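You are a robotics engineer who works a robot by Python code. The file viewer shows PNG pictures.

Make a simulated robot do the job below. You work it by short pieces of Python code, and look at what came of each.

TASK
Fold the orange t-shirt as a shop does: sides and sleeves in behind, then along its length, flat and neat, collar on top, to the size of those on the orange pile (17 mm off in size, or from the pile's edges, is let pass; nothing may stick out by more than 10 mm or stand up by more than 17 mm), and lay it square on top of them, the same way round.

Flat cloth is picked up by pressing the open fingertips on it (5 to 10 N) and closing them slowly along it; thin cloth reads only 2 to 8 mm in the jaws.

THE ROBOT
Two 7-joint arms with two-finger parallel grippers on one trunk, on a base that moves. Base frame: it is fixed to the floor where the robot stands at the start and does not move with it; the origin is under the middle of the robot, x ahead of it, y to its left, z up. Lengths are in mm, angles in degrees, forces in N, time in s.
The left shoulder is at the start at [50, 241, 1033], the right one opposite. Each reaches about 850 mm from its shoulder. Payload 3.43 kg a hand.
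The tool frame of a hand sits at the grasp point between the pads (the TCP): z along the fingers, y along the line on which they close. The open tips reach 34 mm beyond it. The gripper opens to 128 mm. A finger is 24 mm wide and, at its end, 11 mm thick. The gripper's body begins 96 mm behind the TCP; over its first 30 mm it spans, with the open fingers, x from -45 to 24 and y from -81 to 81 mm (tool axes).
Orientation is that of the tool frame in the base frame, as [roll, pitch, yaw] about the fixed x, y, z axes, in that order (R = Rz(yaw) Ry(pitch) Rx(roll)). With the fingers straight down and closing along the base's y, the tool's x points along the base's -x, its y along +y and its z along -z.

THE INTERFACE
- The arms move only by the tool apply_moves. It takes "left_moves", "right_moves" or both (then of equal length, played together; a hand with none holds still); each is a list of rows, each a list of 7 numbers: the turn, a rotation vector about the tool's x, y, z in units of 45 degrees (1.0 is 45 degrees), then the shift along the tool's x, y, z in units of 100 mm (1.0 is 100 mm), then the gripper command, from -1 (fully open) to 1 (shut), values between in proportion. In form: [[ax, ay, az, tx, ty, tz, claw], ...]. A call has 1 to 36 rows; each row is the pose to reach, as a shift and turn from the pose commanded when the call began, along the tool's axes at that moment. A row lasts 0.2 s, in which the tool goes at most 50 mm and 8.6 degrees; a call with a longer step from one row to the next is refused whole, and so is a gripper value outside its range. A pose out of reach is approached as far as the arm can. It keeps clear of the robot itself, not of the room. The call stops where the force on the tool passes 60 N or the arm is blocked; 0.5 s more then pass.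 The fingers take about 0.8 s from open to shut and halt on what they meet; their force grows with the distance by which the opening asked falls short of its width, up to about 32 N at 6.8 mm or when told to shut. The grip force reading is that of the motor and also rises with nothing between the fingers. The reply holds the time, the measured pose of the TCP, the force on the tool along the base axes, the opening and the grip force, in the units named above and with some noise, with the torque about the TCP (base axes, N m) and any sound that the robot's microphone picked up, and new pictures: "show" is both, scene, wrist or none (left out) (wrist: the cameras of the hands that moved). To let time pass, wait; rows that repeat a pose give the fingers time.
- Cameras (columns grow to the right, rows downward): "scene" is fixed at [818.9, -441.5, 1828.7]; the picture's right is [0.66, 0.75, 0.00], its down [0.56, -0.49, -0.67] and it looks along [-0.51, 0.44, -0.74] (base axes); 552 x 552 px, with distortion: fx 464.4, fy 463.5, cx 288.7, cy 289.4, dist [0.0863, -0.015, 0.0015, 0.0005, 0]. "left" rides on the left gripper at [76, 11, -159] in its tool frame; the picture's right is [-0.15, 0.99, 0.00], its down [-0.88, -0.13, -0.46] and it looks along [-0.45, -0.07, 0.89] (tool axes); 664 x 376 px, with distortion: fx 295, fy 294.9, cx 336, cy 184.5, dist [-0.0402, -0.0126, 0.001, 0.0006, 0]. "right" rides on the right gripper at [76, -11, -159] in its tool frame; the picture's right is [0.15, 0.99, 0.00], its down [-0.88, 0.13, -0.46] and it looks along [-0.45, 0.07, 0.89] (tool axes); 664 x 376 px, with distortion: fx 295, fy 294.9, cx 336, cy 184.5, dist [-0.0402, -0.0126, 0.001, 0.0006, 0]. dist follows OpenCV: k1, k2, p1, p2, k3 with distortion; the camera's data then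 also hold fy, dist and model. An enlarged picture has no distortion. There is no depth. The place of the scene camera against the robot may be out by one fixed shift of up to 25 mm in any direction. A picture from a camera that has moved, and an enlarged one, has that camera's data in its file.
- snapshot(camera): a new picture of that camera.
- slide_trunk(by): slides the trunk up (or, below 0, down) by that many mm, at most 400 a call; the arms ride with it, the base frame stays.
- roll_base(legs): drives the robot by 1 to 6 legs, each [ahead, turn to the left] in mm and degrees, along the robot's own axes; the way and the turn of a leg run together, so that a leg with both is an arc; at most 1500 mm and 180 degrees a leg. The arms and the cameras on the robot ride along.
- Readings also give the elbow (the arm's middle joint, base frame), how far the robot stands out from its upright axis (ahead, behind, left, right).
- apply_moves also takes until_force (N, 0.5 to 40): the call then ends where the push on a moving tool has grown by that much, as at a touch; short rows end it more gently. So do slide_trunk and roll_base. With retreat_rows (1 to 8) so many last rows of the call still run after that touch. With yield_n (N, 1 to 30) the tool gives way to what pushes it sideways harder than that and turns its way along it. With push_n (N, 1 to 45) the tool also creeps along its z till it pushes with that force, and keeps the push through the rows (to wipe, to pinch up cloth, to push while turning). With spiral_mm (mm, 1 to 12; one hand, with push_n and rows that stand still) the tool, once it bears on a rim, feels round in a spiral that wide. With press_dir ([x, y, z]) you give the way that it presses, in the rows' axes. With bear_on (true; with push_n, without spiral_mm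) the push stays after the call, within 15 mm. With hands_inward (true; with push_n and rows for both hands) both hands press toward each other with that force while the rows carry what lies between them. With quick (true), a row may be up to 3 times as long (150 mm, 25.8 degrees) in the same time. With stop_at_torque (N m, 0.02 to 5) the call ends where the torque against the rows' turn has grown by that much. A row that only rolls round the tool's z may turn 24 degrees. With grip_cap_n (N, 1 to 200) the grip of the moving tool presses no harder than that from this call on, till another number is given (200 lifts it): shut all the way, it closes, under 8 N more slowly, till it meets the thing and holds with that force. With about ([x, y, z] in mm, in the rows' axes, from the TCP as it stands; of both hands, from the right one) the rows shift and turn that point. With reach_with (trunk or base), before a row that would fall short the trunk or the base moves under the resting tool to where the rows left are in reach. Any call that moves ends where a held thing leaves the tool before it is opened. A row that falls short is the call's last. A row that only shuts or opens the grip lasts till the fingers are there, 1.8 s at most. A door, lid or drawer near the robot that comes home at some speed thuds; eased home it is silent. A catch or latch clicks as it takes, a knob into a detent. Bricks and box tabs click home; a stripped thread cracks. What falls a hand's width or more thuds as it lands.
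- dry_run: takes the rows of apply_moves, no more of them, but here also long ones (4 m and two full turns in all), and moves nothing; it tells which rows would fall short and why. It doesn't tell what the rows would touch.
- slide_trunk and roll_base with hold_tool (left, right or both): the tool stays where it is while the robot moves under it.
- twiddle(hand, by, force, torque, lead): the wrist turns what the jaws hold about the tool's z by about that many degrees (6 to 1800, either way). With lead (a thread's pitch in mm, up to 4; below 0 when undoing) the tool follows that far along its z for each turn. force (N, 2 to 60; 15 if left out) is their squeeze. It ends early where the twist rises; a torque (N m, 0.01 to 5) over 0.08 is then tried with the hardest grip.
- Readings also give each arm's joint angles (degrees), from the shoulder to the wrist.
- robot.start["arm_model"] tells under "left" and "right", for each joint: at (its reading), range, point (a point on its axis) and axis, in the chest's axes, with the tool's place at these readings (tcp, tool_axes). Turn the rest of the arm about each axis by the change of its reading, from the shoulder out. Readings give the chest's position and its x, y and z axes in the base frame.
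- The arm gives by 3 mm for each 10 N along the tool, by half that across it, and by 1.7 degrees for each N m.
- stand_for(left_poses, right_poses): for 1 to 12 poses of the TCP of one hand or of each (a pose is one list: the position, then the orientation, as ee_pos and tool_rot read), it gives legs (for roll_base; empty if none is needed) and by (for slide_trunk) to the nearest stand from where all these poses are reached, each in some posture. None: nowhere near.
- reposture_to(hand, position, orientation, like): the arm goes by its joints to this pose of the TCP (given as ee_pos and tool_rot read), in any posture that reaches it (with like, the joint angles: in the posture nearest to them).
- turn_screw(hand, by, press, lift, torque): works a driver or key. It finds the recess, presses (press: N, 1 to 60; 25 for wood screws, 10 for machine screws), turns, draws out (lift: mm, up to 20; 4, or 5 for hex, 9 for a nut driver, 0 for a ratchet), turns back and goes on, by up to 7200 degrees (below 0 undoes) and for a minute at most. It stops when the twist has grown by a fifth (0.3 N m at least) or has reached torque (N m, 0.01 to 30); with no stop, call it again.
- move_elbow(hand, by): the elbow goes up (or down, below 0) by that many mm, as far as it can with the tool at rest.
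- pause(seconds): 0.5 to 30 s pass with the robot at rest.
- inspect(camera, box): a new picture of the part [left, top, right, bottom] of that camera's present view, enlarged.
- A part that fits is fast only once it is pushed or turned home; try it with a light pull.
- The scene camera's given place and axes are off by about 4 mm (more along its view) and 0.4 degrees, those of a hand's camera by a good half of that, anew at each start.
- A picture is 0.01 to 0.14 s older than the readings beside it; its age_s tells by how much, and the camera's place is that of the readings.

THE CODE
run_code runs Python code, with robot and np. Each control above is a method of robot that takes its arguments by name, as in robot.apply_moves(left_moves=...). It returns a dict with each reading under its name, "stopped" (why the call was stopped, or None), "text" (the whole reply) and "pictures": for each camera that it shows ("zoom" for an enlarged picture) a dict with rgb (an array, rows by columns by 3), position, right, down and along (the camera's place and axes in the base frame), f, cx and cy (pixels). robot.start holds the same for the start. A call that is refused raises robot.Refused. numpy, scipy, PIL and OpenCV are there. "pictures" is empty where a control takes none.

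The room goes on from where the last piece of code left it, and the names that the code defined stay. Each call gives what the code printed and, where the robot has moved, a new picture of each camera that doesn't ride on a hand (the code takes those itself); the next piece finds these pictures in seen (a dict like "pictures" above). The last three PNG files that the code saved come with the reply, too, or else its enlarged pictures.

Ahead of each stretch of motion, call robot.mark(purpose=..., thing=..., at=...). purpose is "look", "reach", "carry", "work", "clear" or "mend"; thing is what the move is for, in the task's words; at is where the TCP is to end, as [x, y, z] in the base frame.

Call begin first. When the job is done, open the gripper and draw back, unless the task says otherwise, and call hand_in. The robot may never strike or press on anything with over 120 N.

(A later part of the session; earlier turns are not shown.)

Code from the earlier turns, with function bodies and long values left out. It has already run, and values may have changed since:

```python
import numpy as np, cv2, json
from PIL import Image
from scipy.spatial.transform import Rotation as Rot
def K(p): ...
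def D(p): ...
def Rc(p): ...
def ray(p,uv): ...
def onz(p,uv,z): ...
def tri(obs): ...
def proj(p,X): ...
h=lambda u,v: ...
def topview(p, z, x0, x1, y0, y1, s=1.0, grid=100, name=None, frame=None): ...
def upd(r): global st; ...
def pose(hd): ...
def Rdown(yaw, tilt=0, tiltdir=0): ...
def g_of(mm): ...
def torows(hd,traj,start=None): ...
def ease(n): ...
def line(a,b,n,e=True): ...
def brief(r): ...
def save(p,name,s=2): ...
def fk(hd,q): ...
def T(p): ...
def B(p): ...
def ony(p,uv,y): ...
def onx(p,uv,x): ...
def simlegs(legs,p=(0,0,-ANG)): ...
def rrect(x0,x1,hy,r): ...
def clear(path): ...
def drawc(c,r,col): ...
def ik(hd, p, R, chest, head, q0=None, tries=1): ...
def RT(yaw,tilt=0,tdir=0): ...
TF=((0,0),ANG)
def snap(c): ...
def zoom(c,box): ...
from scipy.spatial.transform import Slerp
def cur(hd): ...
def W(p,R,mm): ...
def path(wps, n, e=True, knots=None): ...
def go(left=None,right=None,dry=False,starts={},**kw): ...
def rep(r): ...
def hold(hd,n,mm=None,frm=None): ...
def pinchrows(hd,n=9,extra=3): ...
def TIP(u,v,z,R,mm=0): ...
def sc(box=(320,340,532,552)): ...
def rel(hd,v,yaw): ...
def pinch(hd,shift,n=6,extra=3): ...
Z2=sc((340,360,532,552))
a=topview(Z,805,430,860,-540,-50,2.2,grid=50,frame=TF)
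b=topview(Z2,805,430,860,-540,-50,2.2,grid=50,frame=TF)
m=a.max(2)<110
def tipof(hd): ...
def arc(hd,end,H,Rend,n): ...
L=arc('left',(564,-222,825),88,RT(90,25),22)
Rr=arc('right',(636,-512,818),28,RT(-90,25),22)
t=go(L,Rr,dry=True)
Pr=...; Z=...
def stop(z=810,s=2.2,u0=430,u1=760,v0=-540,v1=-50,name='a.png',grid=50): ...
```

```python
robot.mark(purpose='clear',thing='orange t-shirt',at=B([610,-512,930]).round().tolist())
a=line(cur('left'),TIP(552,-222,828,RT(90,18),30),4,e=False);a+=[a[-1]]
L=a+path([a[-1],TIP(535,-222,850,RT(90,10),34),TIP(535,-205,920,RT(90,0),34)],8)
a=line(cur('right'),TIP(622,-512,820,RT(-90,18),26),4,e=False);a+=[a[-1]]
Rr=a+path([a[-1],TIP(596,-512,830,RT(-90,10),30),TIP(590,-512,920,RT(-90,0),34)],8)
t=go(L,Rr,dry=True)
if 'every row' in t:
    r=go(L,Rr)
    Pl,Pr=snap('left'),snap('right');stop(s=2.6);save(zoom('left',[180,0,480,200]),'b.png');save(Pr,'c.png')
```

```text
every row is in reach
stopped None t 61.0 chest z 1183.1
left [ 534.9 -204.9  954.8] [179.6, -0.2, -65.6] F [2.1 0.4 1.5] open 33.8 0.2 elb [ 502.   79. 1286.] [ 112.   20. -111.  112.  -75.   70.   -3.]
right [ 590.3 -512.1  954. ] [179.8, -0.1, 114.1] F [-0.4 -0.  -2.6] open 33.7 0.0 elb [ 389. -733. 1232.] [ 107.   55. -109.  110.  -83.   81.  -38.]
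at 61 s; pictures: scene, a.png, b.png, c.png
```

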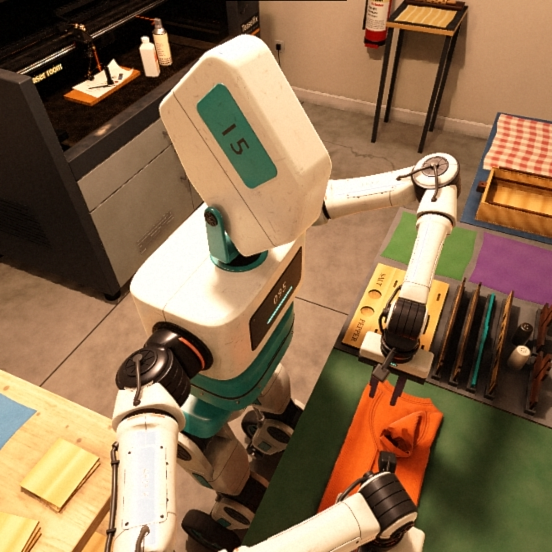

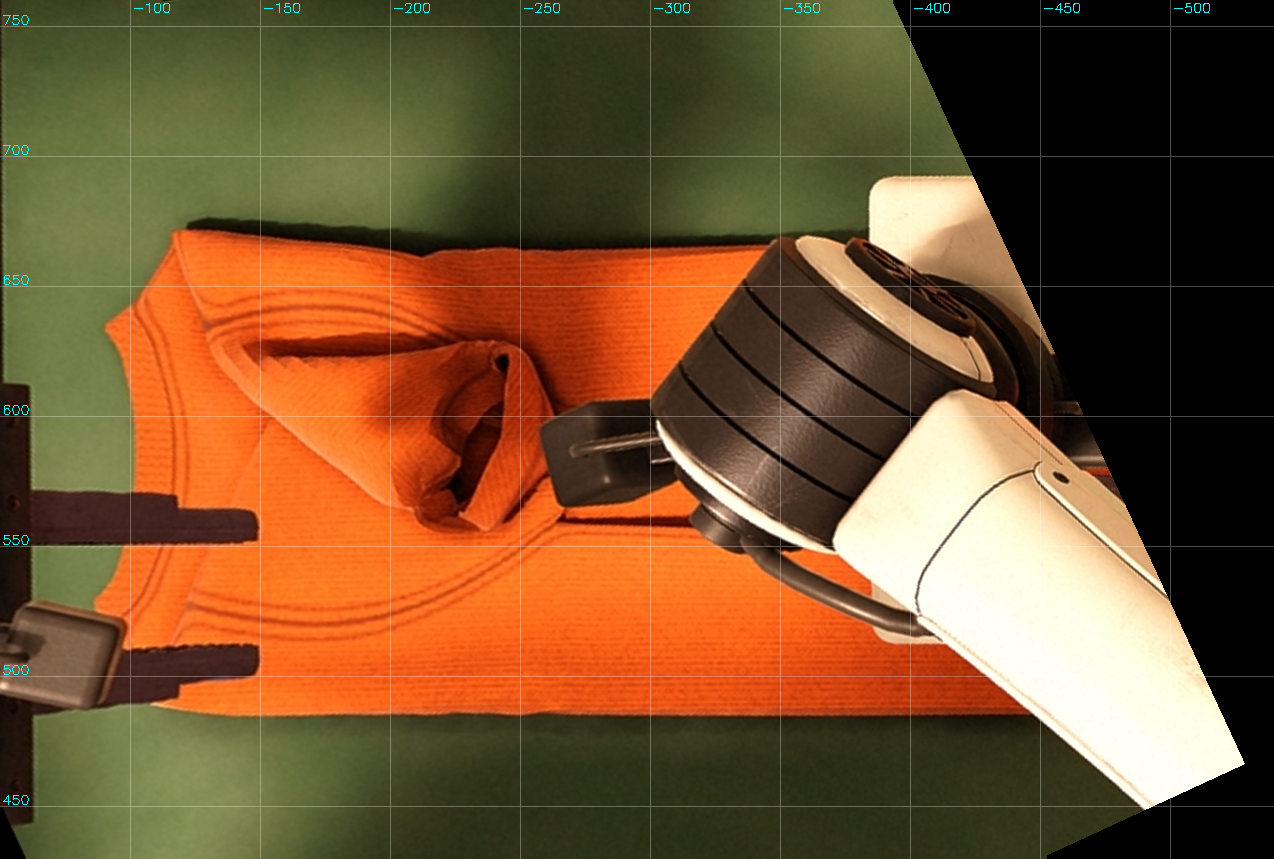

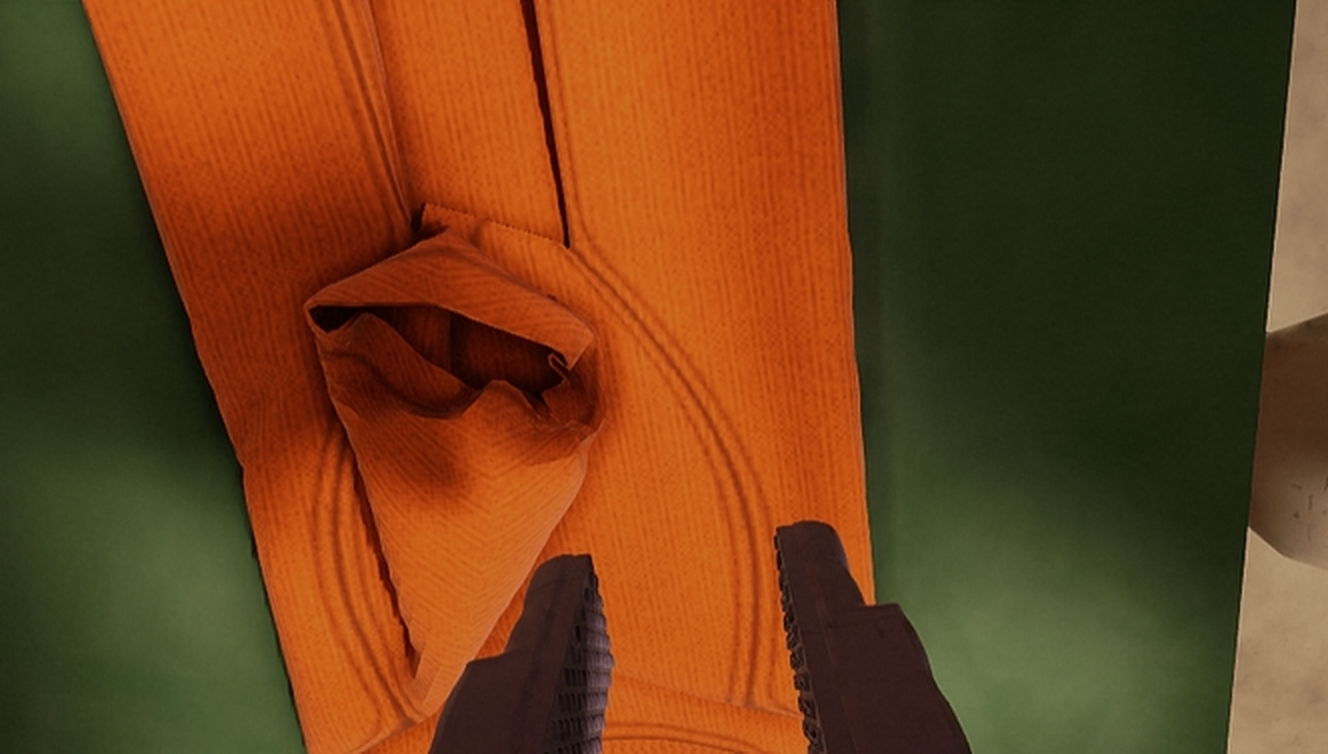

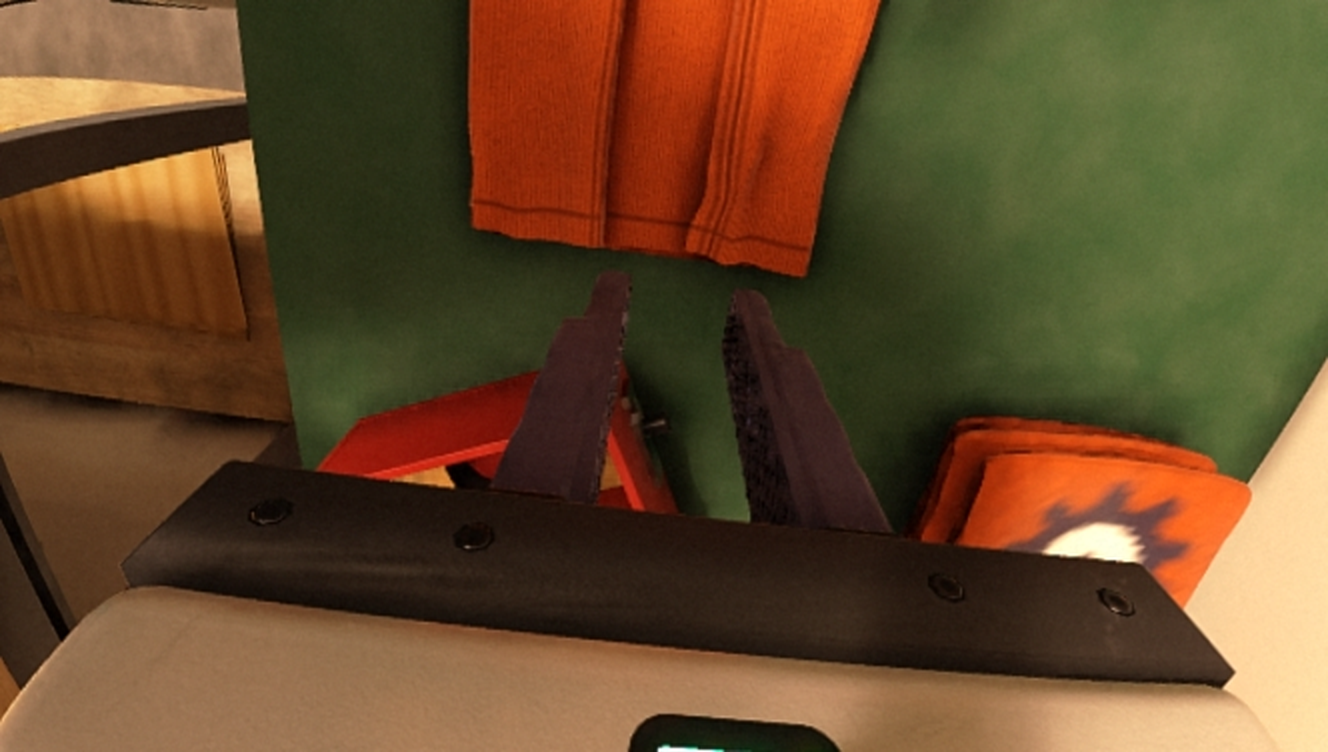

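```python
Za=zoom('left',[235,45,345,175]);save(Za,'a.png',2.6)
Zb=dict(zoom('scene',[375,408,430,463]));Zb['position']=np.array(Zb['position'])+B([-4,-9,0]);save(Zb,'b.png',2)
print(Za['rgb'].shape)
```

```text
(377, 664, 3)
at 61 s; pictures: a.png, b.png
```

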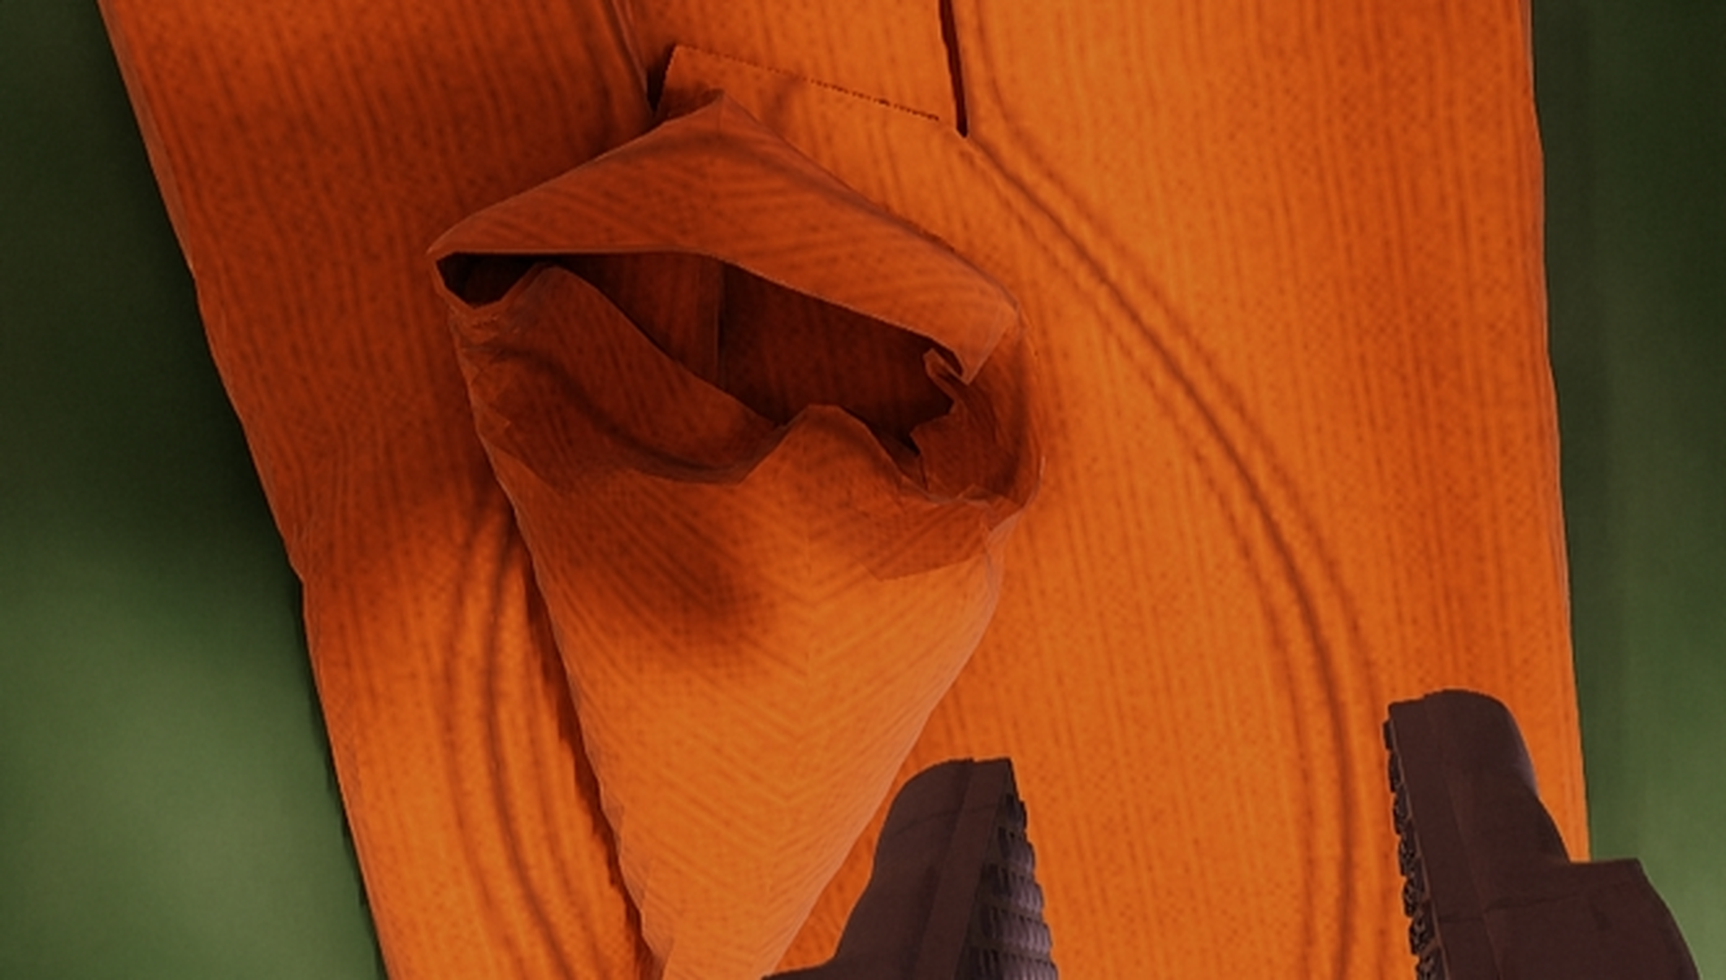

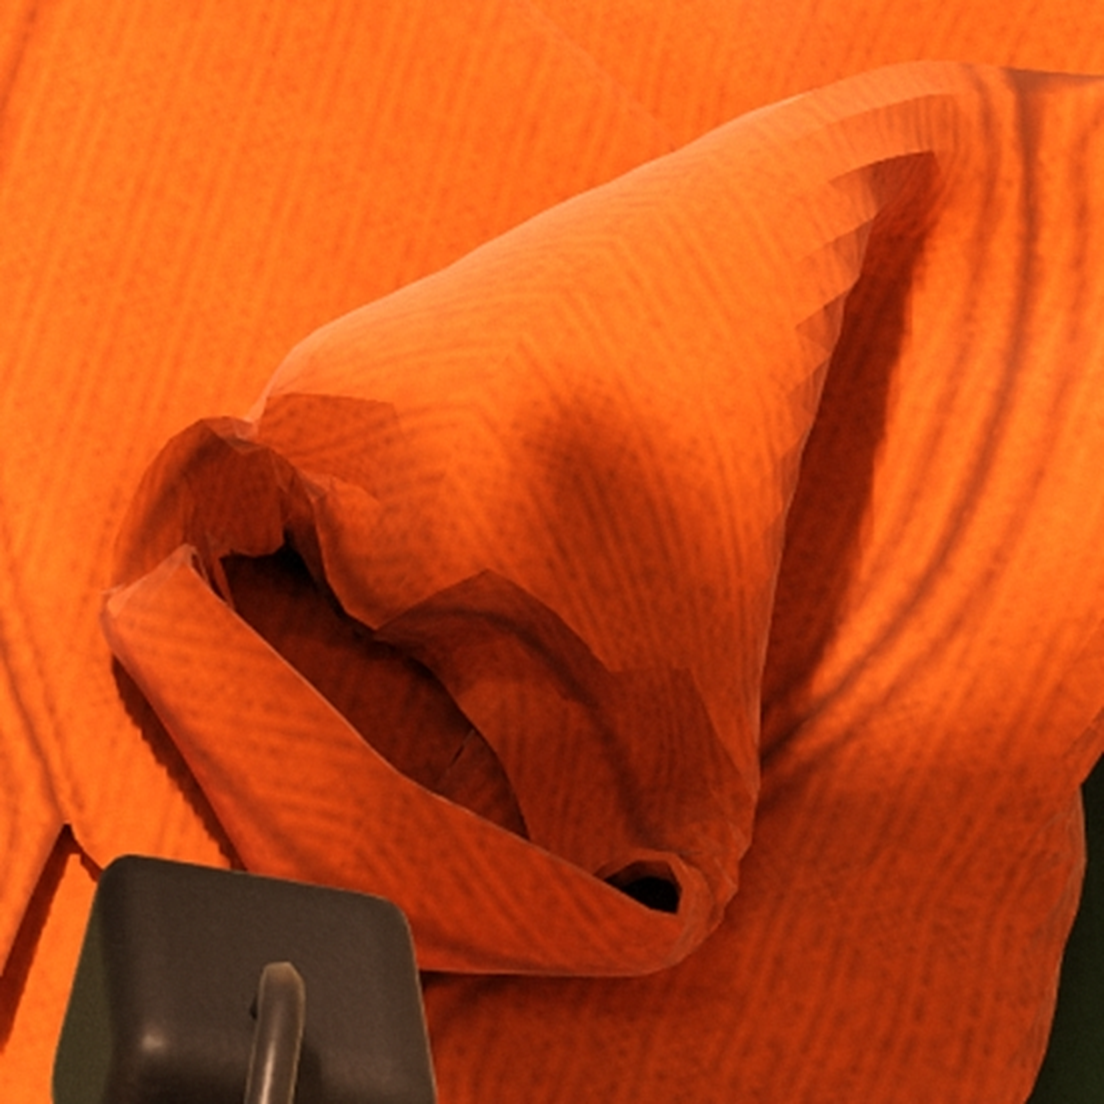

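```python
ha=lambda u,v:((u-.8)/2.6,(v-.8)/2.6)
for n,a,b in[('tip',(822,405),(378,628)),('under',(715,253),(410,782)),('hole',(440,262),(682,905)),('pinch',(968,380),(192,548)),('seam',(812,600),(470,405)),('seam2',(770,840),(612,235)),('dent',(742,480),(487,572)),('armpit1',(963,135),(66,825))]:
    X,e=tri([(Za,ha(*a)),(Zb,h(*b))]);print(n,T(X),np.round(e,1))
```

```text
tip [ 582.7 -234.1  821.4] [2.3 2.3]
under [ 590.3 -255.1  831.5] [2.8 2.8]
hole [ 621.2 -259.3  837.8] [2.3 2.3]
pinch [ 561.8 -235.8  826.8] [1.4 1.4]
seam [ 585.1 -213.5  839.6] [1.4 1.4]
seam2 [ 596.1 -183.7  838.1] [1.4 1.4]
dent [ 592.2 -228.2  832.5] [1.7 1.7]
armpit1 [ 558.7 -263.5  808.3] [1.3 1.3]
at 61 s; pictures: none, as the robot has not moved
```

```python
robot.mark(purpose='mend',thing='orange t-shirt sleeve',at=B([593,-209,856]).round().tolist())
L=path([cur('left'),TIP(588,-208,868,RT(72),74),TIP(593,-209,822,RT(70),74)],9)
L+=line(L[-1],(L[-1][0],L[-1][1],1.),6,e=False);L+=[L[-1]]*2
t=go(L,dry=True)
if 'every row' in t:
    r=go(L)
    save(zoom('left',[200,30,480,230]),'a.png');save(zoom('scene',[365,400,455,490]),'b.png')
```

```text
every row is in reach
stopped None t 70.8 chest z 1182.1
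left [ 593.6 -209.   855.7] [-179.7, 0.1, -85.9] F [ 2.2 -0.2  1.7] open 3.4 9.0 elb [ 523.   55. 1219.] [  99.   16. -117.   97.  -84.   64.  -30.]
right [ 590.2 -512.   953.6] [179.8, 0.0, 114.1] F [-0.5 -0.6 -2.1] open 33.7 0.1 elb [ 389. -733. 1232.] [ 107.   55. -109.  110.  -83.   81.  -38.]
at 71 s; pictures: scene, a.png, b.png
```

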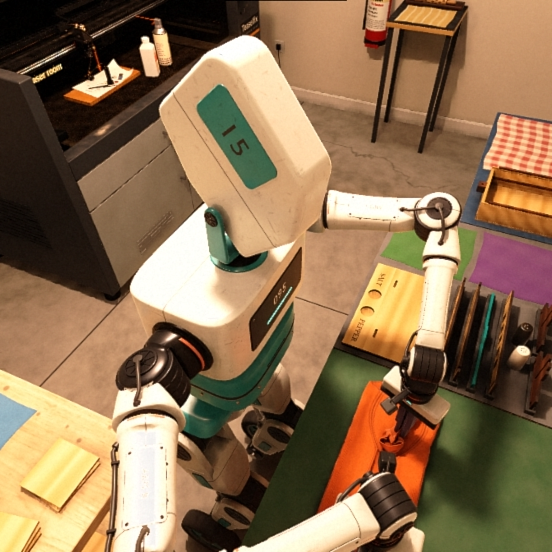

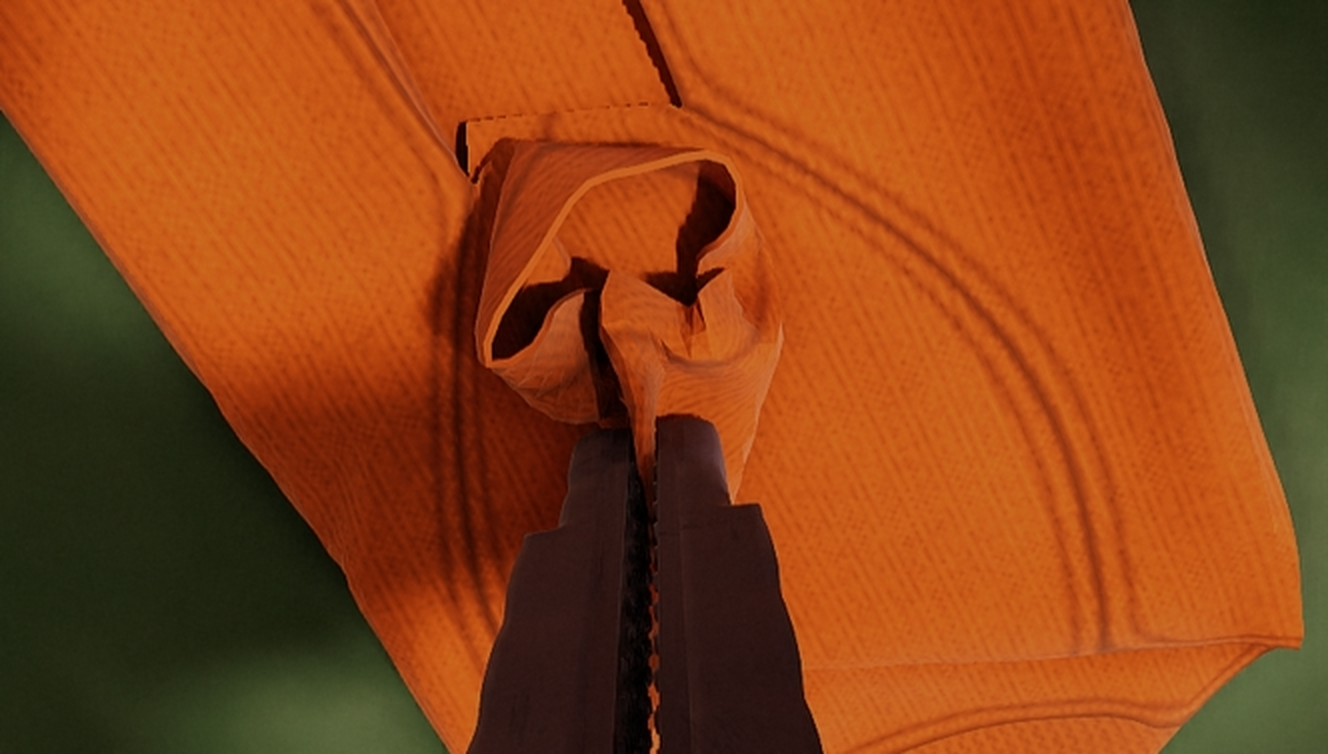

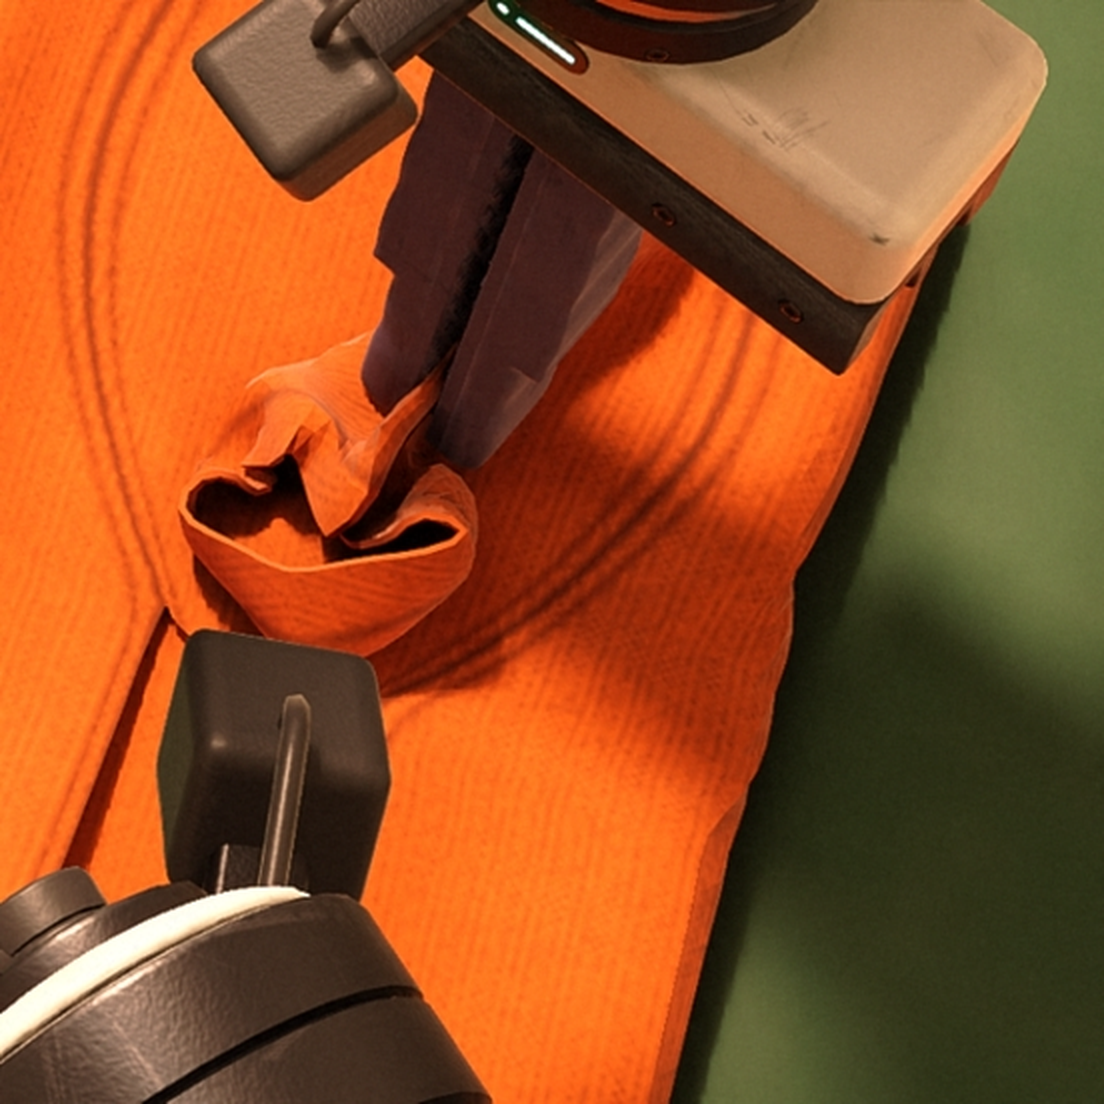

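```python
robot.mark(purpose='mend',thing='orange t-shirt sleeve',at=B([545,-180,856]).round().tolist())
L=path([cur('left'),TIP(585,-205,848,RT(60,8,-35),0),TIP(565,-198,845,RT(42,28,-50),0),TIP(553,-195,830,RT(32,42,-58),0)],14)
t=go(L,dry=True)
if 'every row' in t:
    r=go(L)
    save(zoom('left',[180,20,500,240]),'a.png');save(zoom('scene',[355,395,455,495]),'b.png')
```

```text
every row is in reach
stopped None t 74.1 chest z 1181.6
left [ 541.7 -175.4  855.7] [-138.1, 0.0, -123.8] F [2.5 1.7 2.3] open 3.4 8.0 elb [ 423.  230. 1154.] [  85.   54. -120.  132. -151.   34.  -38.]
right [ 590.2 -512.   953.7] [179.8, -0.1, 114.1] F [-1.8 -0.7 -1.6] open 33.7 0.1 elb [ 389. -732. 1234.] [ 108.   54. -111.  110.  -82.   81.  -38.]
at 75 s; pictures: scene, a.png, b.png
```

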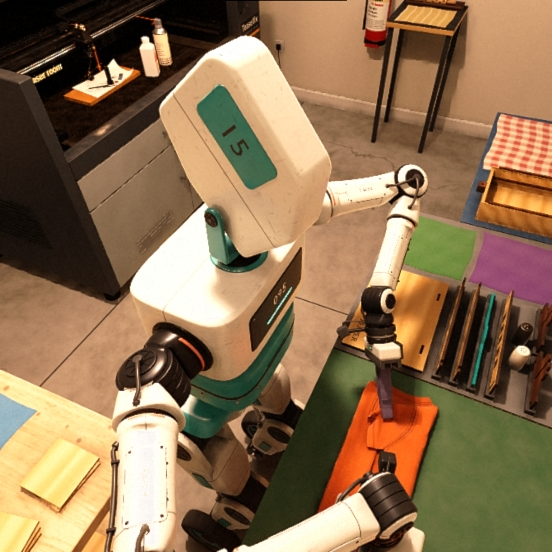

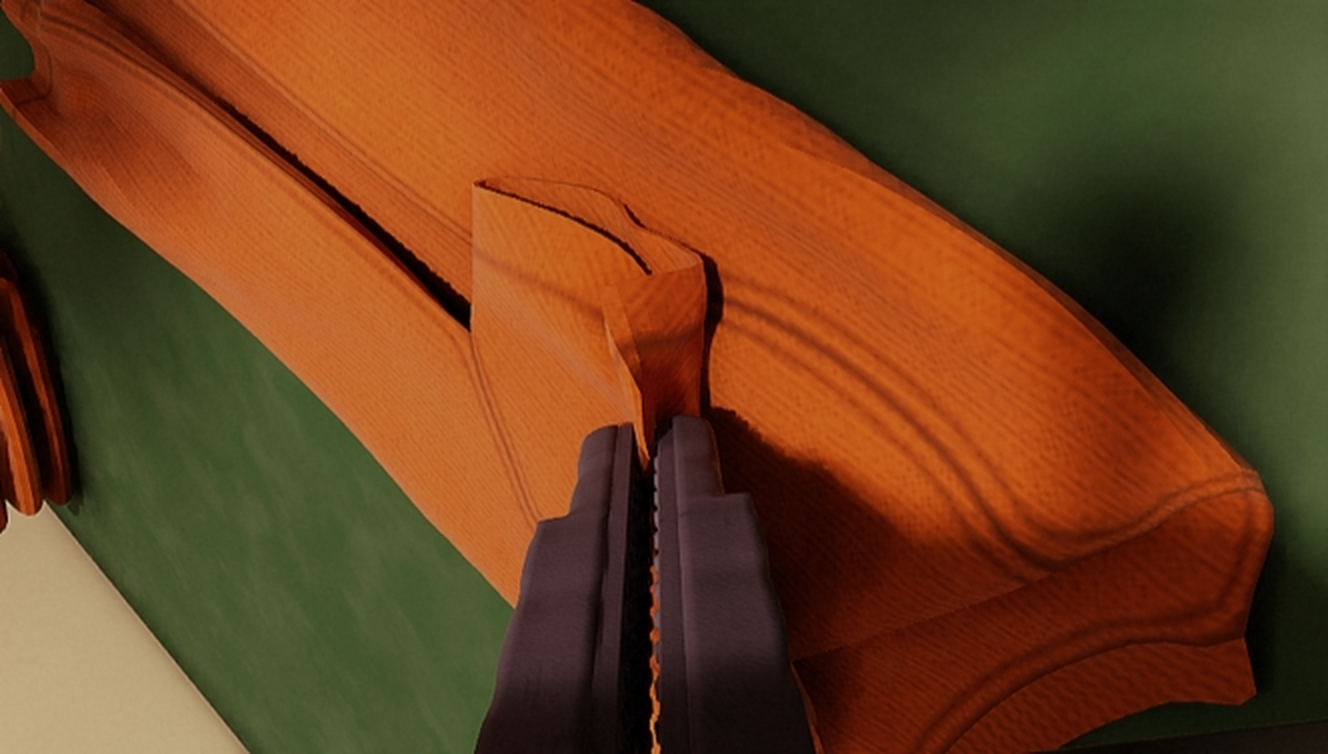

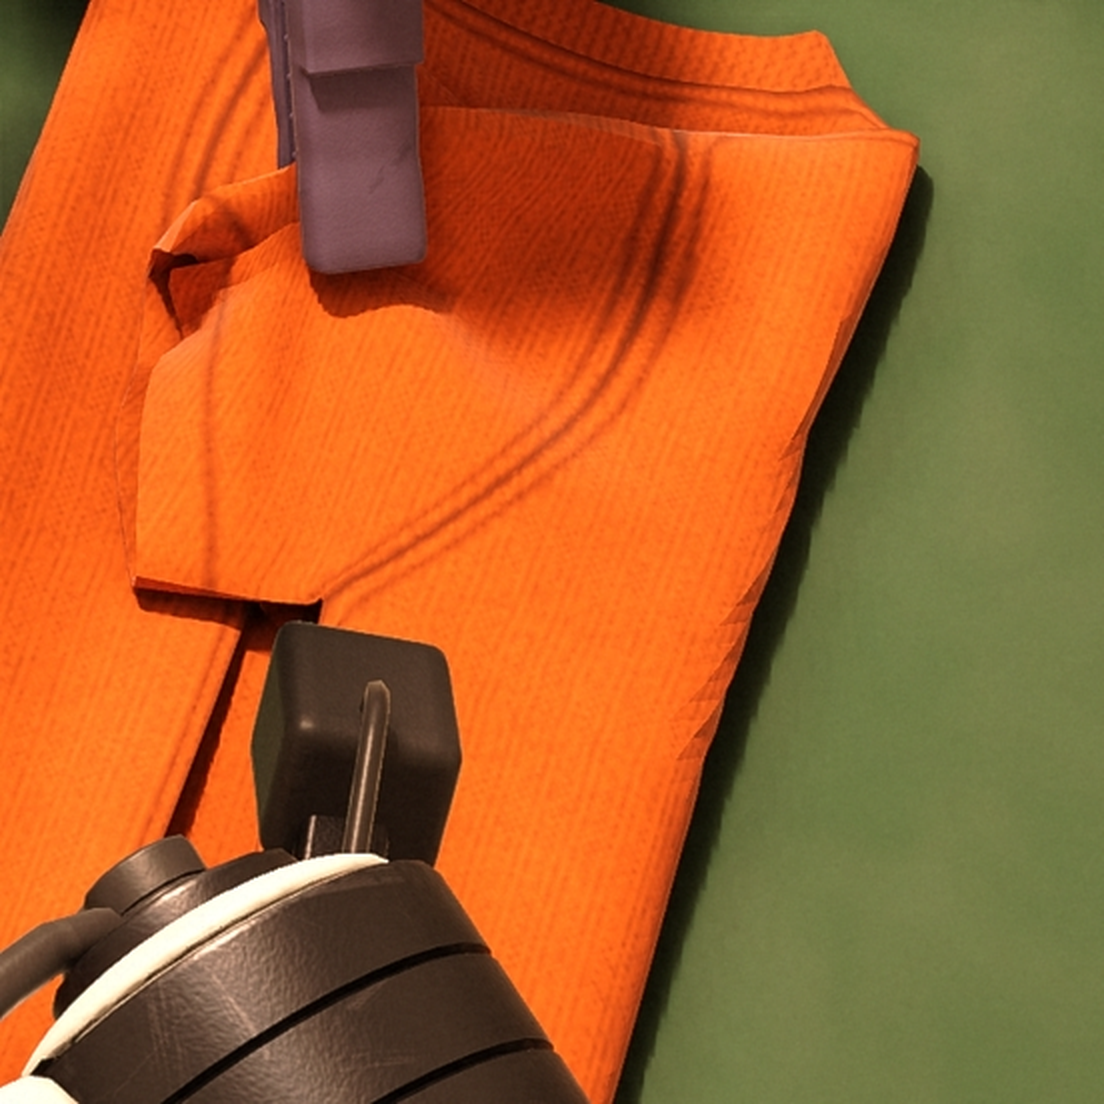

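```python
stop(s=2.6)
```

```text
at 78 s; pictures: a.png
```

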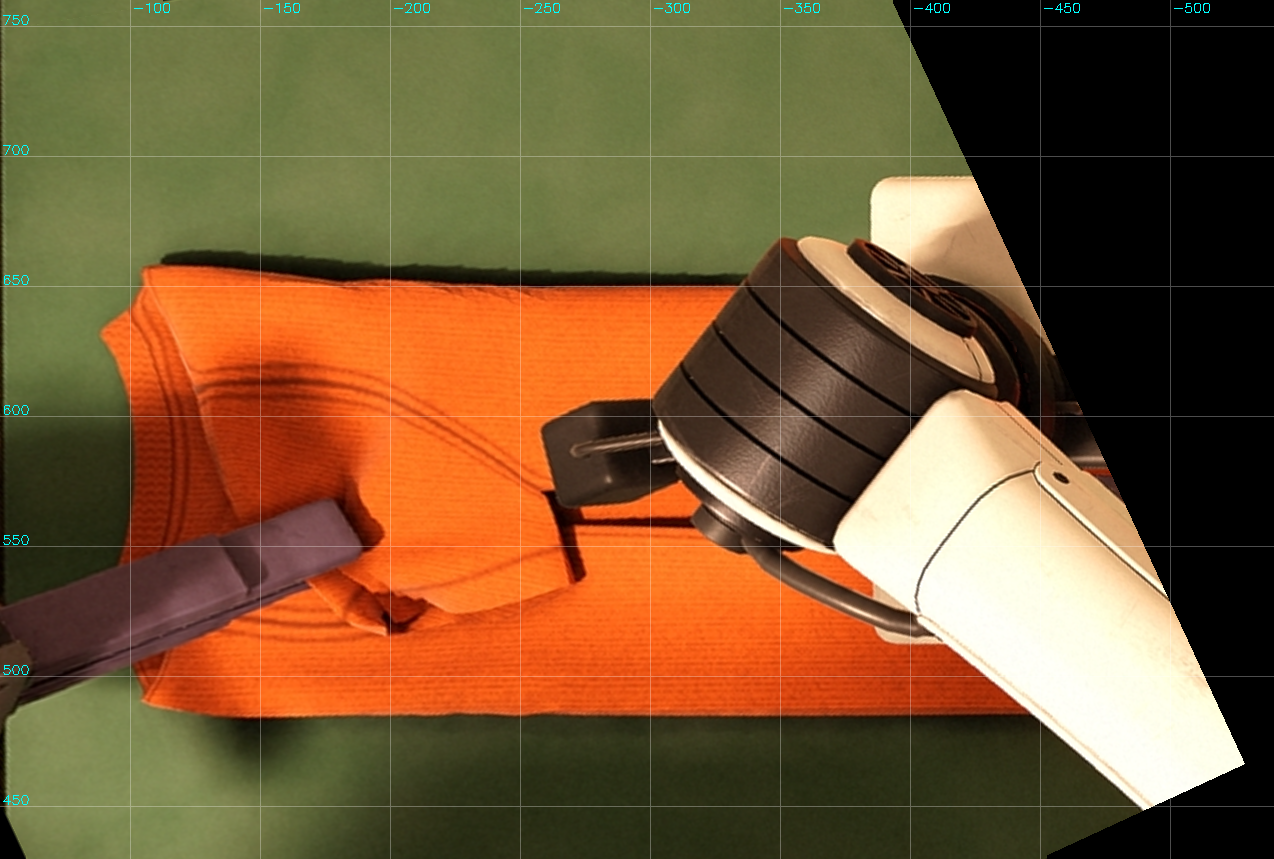

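```python
robot.mark(purpose='mend',thing='orange t-shirt sleeve',at=B([608,-188,895]).round().tolist())
L=path([cur('left'),TIP(580,-197,856,RT(36,36,-54),0),TIP(618,-201,868,RT(42,28,-48),0)],10)
r=go(L);stop(s=2.6);save(zoom('left',[180,20,500,240]),'b.png')
```

```text
stopped None t 80.3 chest z 1183.4
left [ 606.7 -189.1  898.1] [-151.8, 0.2, -114.0] F [ 0.7 -0.7 -0.1] open 3.4 8.4 elb [ 476.  171. 1206.] [  97.   39. -114.  121. -116.   49.  -44.]
right [ 590.1 -511.9  953.7] [179.8, 0.0, 114.1] F [-0.1  1.  -1.2] open 33.7 0.0 elb [ 389. -732. 1236.] [ 108.   54. -111.  110.  -83.   81.  -38.]
at 81 s; pictures: scene, a.png, b.png
```

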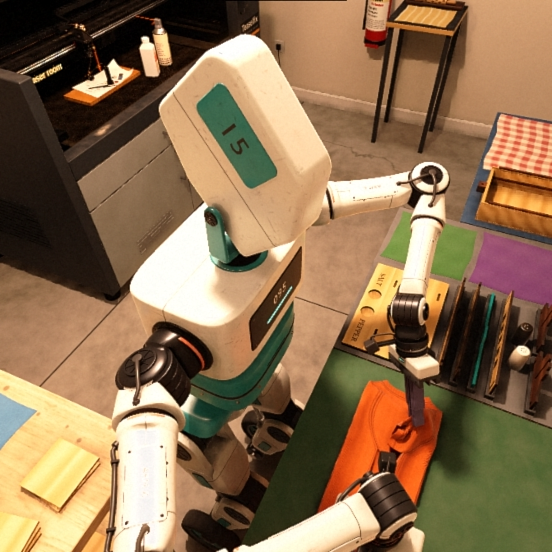

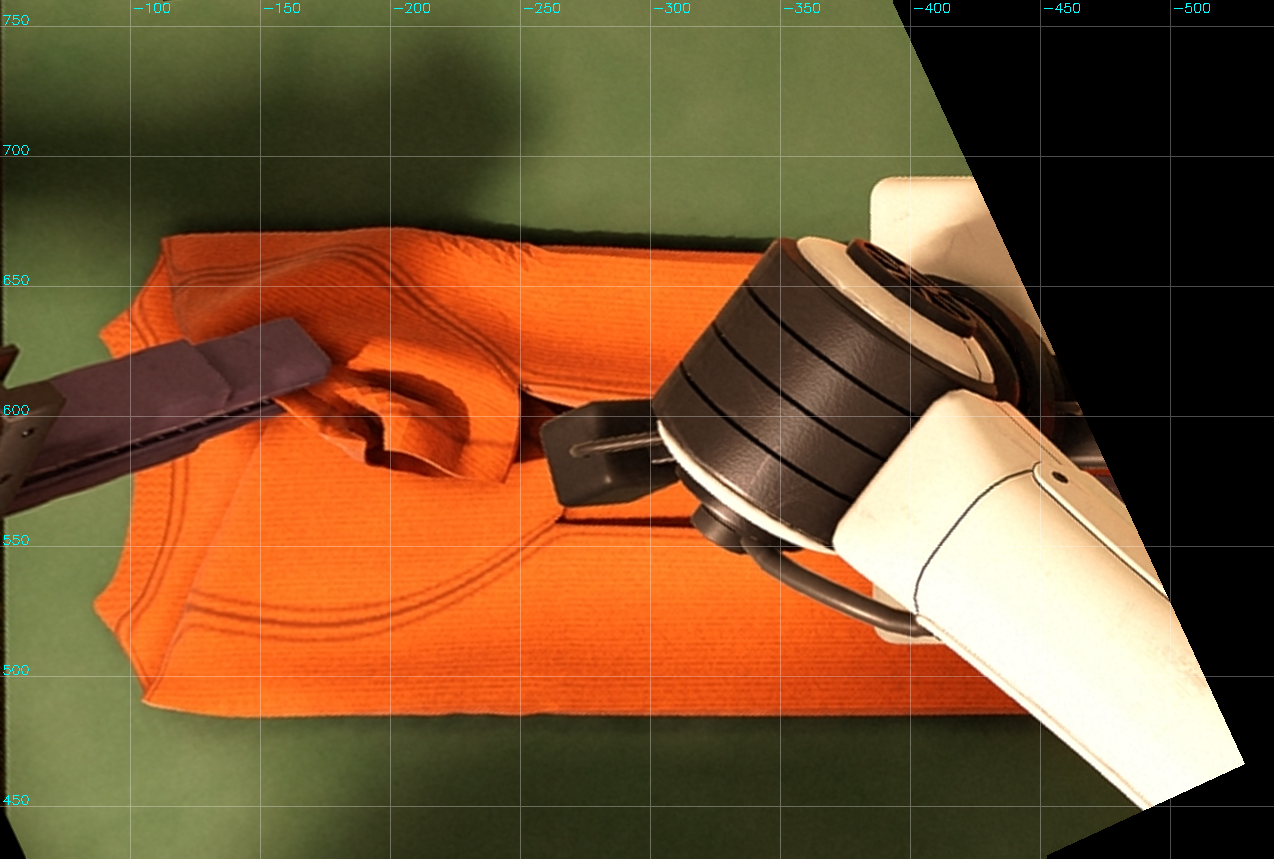

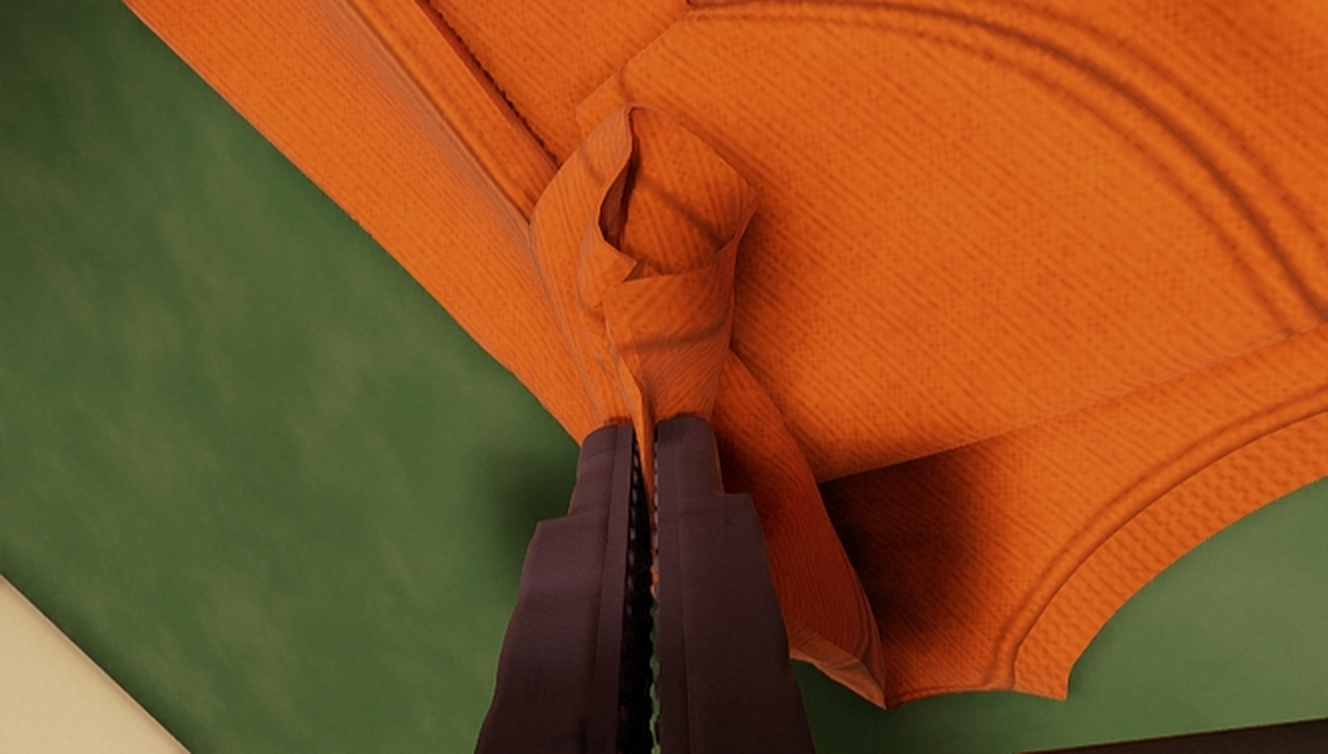

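```python
robot.mark(purpose='mend',thing='orange t-shirt sleeve',at=B([568,-180,853]).round().tolist())
L=path([cur('left'),TIP(594,-200,848,RT(36,38,-54),0),TIP(580,-200,828,RT(32,44,-58),0)],9)
r=go(L);stop(s=2.6);save(zoom('left',[180,20,500,240]),'b.png')
```

```text
stopped None t 82.7 chest z 1182.2
left [ 567.8 -179.9  852.7] [-136.3, 0.1, -124.0] F [3.1 3.1 2.7] open 3.4 9.2 elb [ 425.  227. 1144.] [  82.   53. -116.  127. -148.   31.  -43.]
right [ 590.1 -512.1  953.6] [179.8, -0.1, 114.1] F [-0.7  1.2 -1.1] open 33.7 0.1 elb [ 389. -732. 1235.] [ 108.   54. -111.  110.  -82.   81.  -38.]
at 83 s; pictures: scene, a.png, b.png
```

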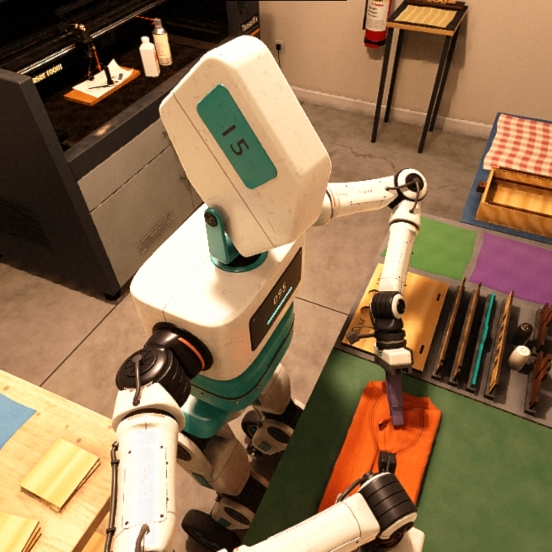

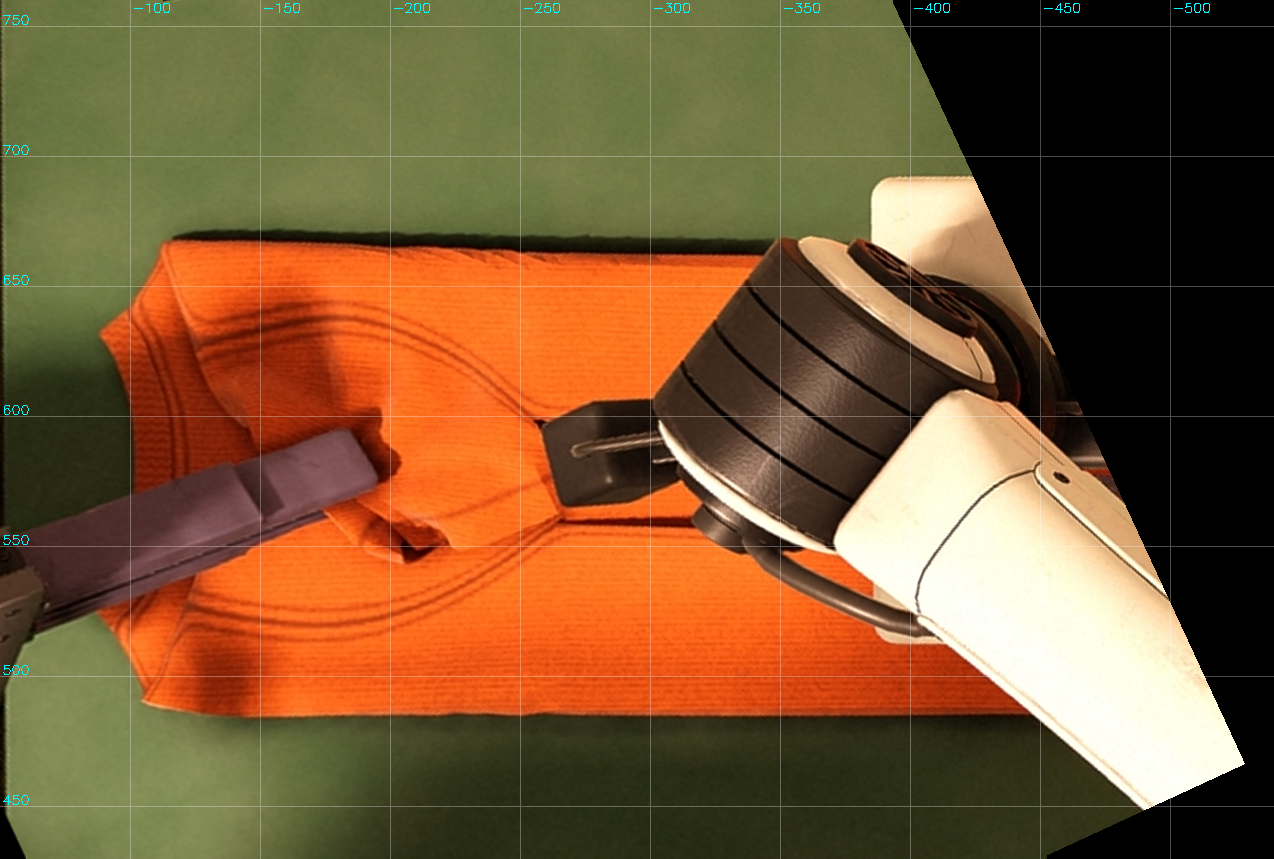

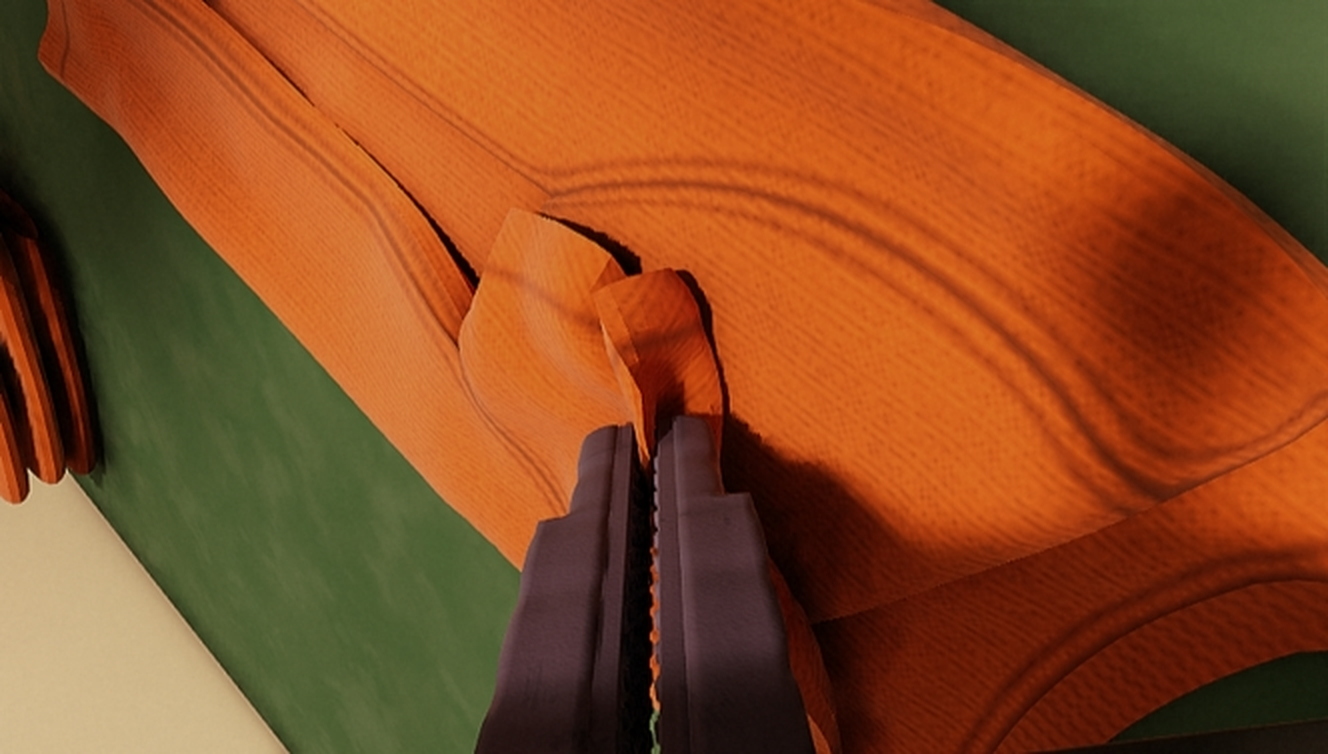

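```python
robot.mark(purpose='clear',thing='orange t-shirt sleeve',at=B([540,-190,950]).round().tolist())
R1=RT(32,44,-58)
a=line(cur('left'),TIP(576,-195,832,R1,20),3,e=False);a+=[a[-1]]
L=a+path([a[-1],TIP(548,-165,833,R1,20),TIP(530,-155,870,RT(40,30,-58),24),TIP(545,-200,925,RT(60,5,-58),30)],14)
t=go(L,dry=True)
if 'every row' in t:
    r=go(L);stop(s=2.6);Za=zoom('left',[180,0,480,200]);save(Za,'b.png')
```

```text
every row is in reach
stopped None t 86.8 chest z 1182.9
left [ 543.1 -196.9  959. ] [-175.7, -2.7, -96.2] F [1.3 2.3 2.9] open 28.3 0.1 elb [ 500.  115. 1251.] [ 105.   28. -104.  116.  -83.   74.  -32.]
right [ 590.1 -511.9  953.7] [179.8, 0.0, 114.1] F [ 1.2  0.  -1.1] open 33.7 0.1 elb [ 389. -732. 1235.] [ 108.   54. -111.  110.  -83.   81.  -38.]
at 87 s; pictures: scene, a.png, b.png
```

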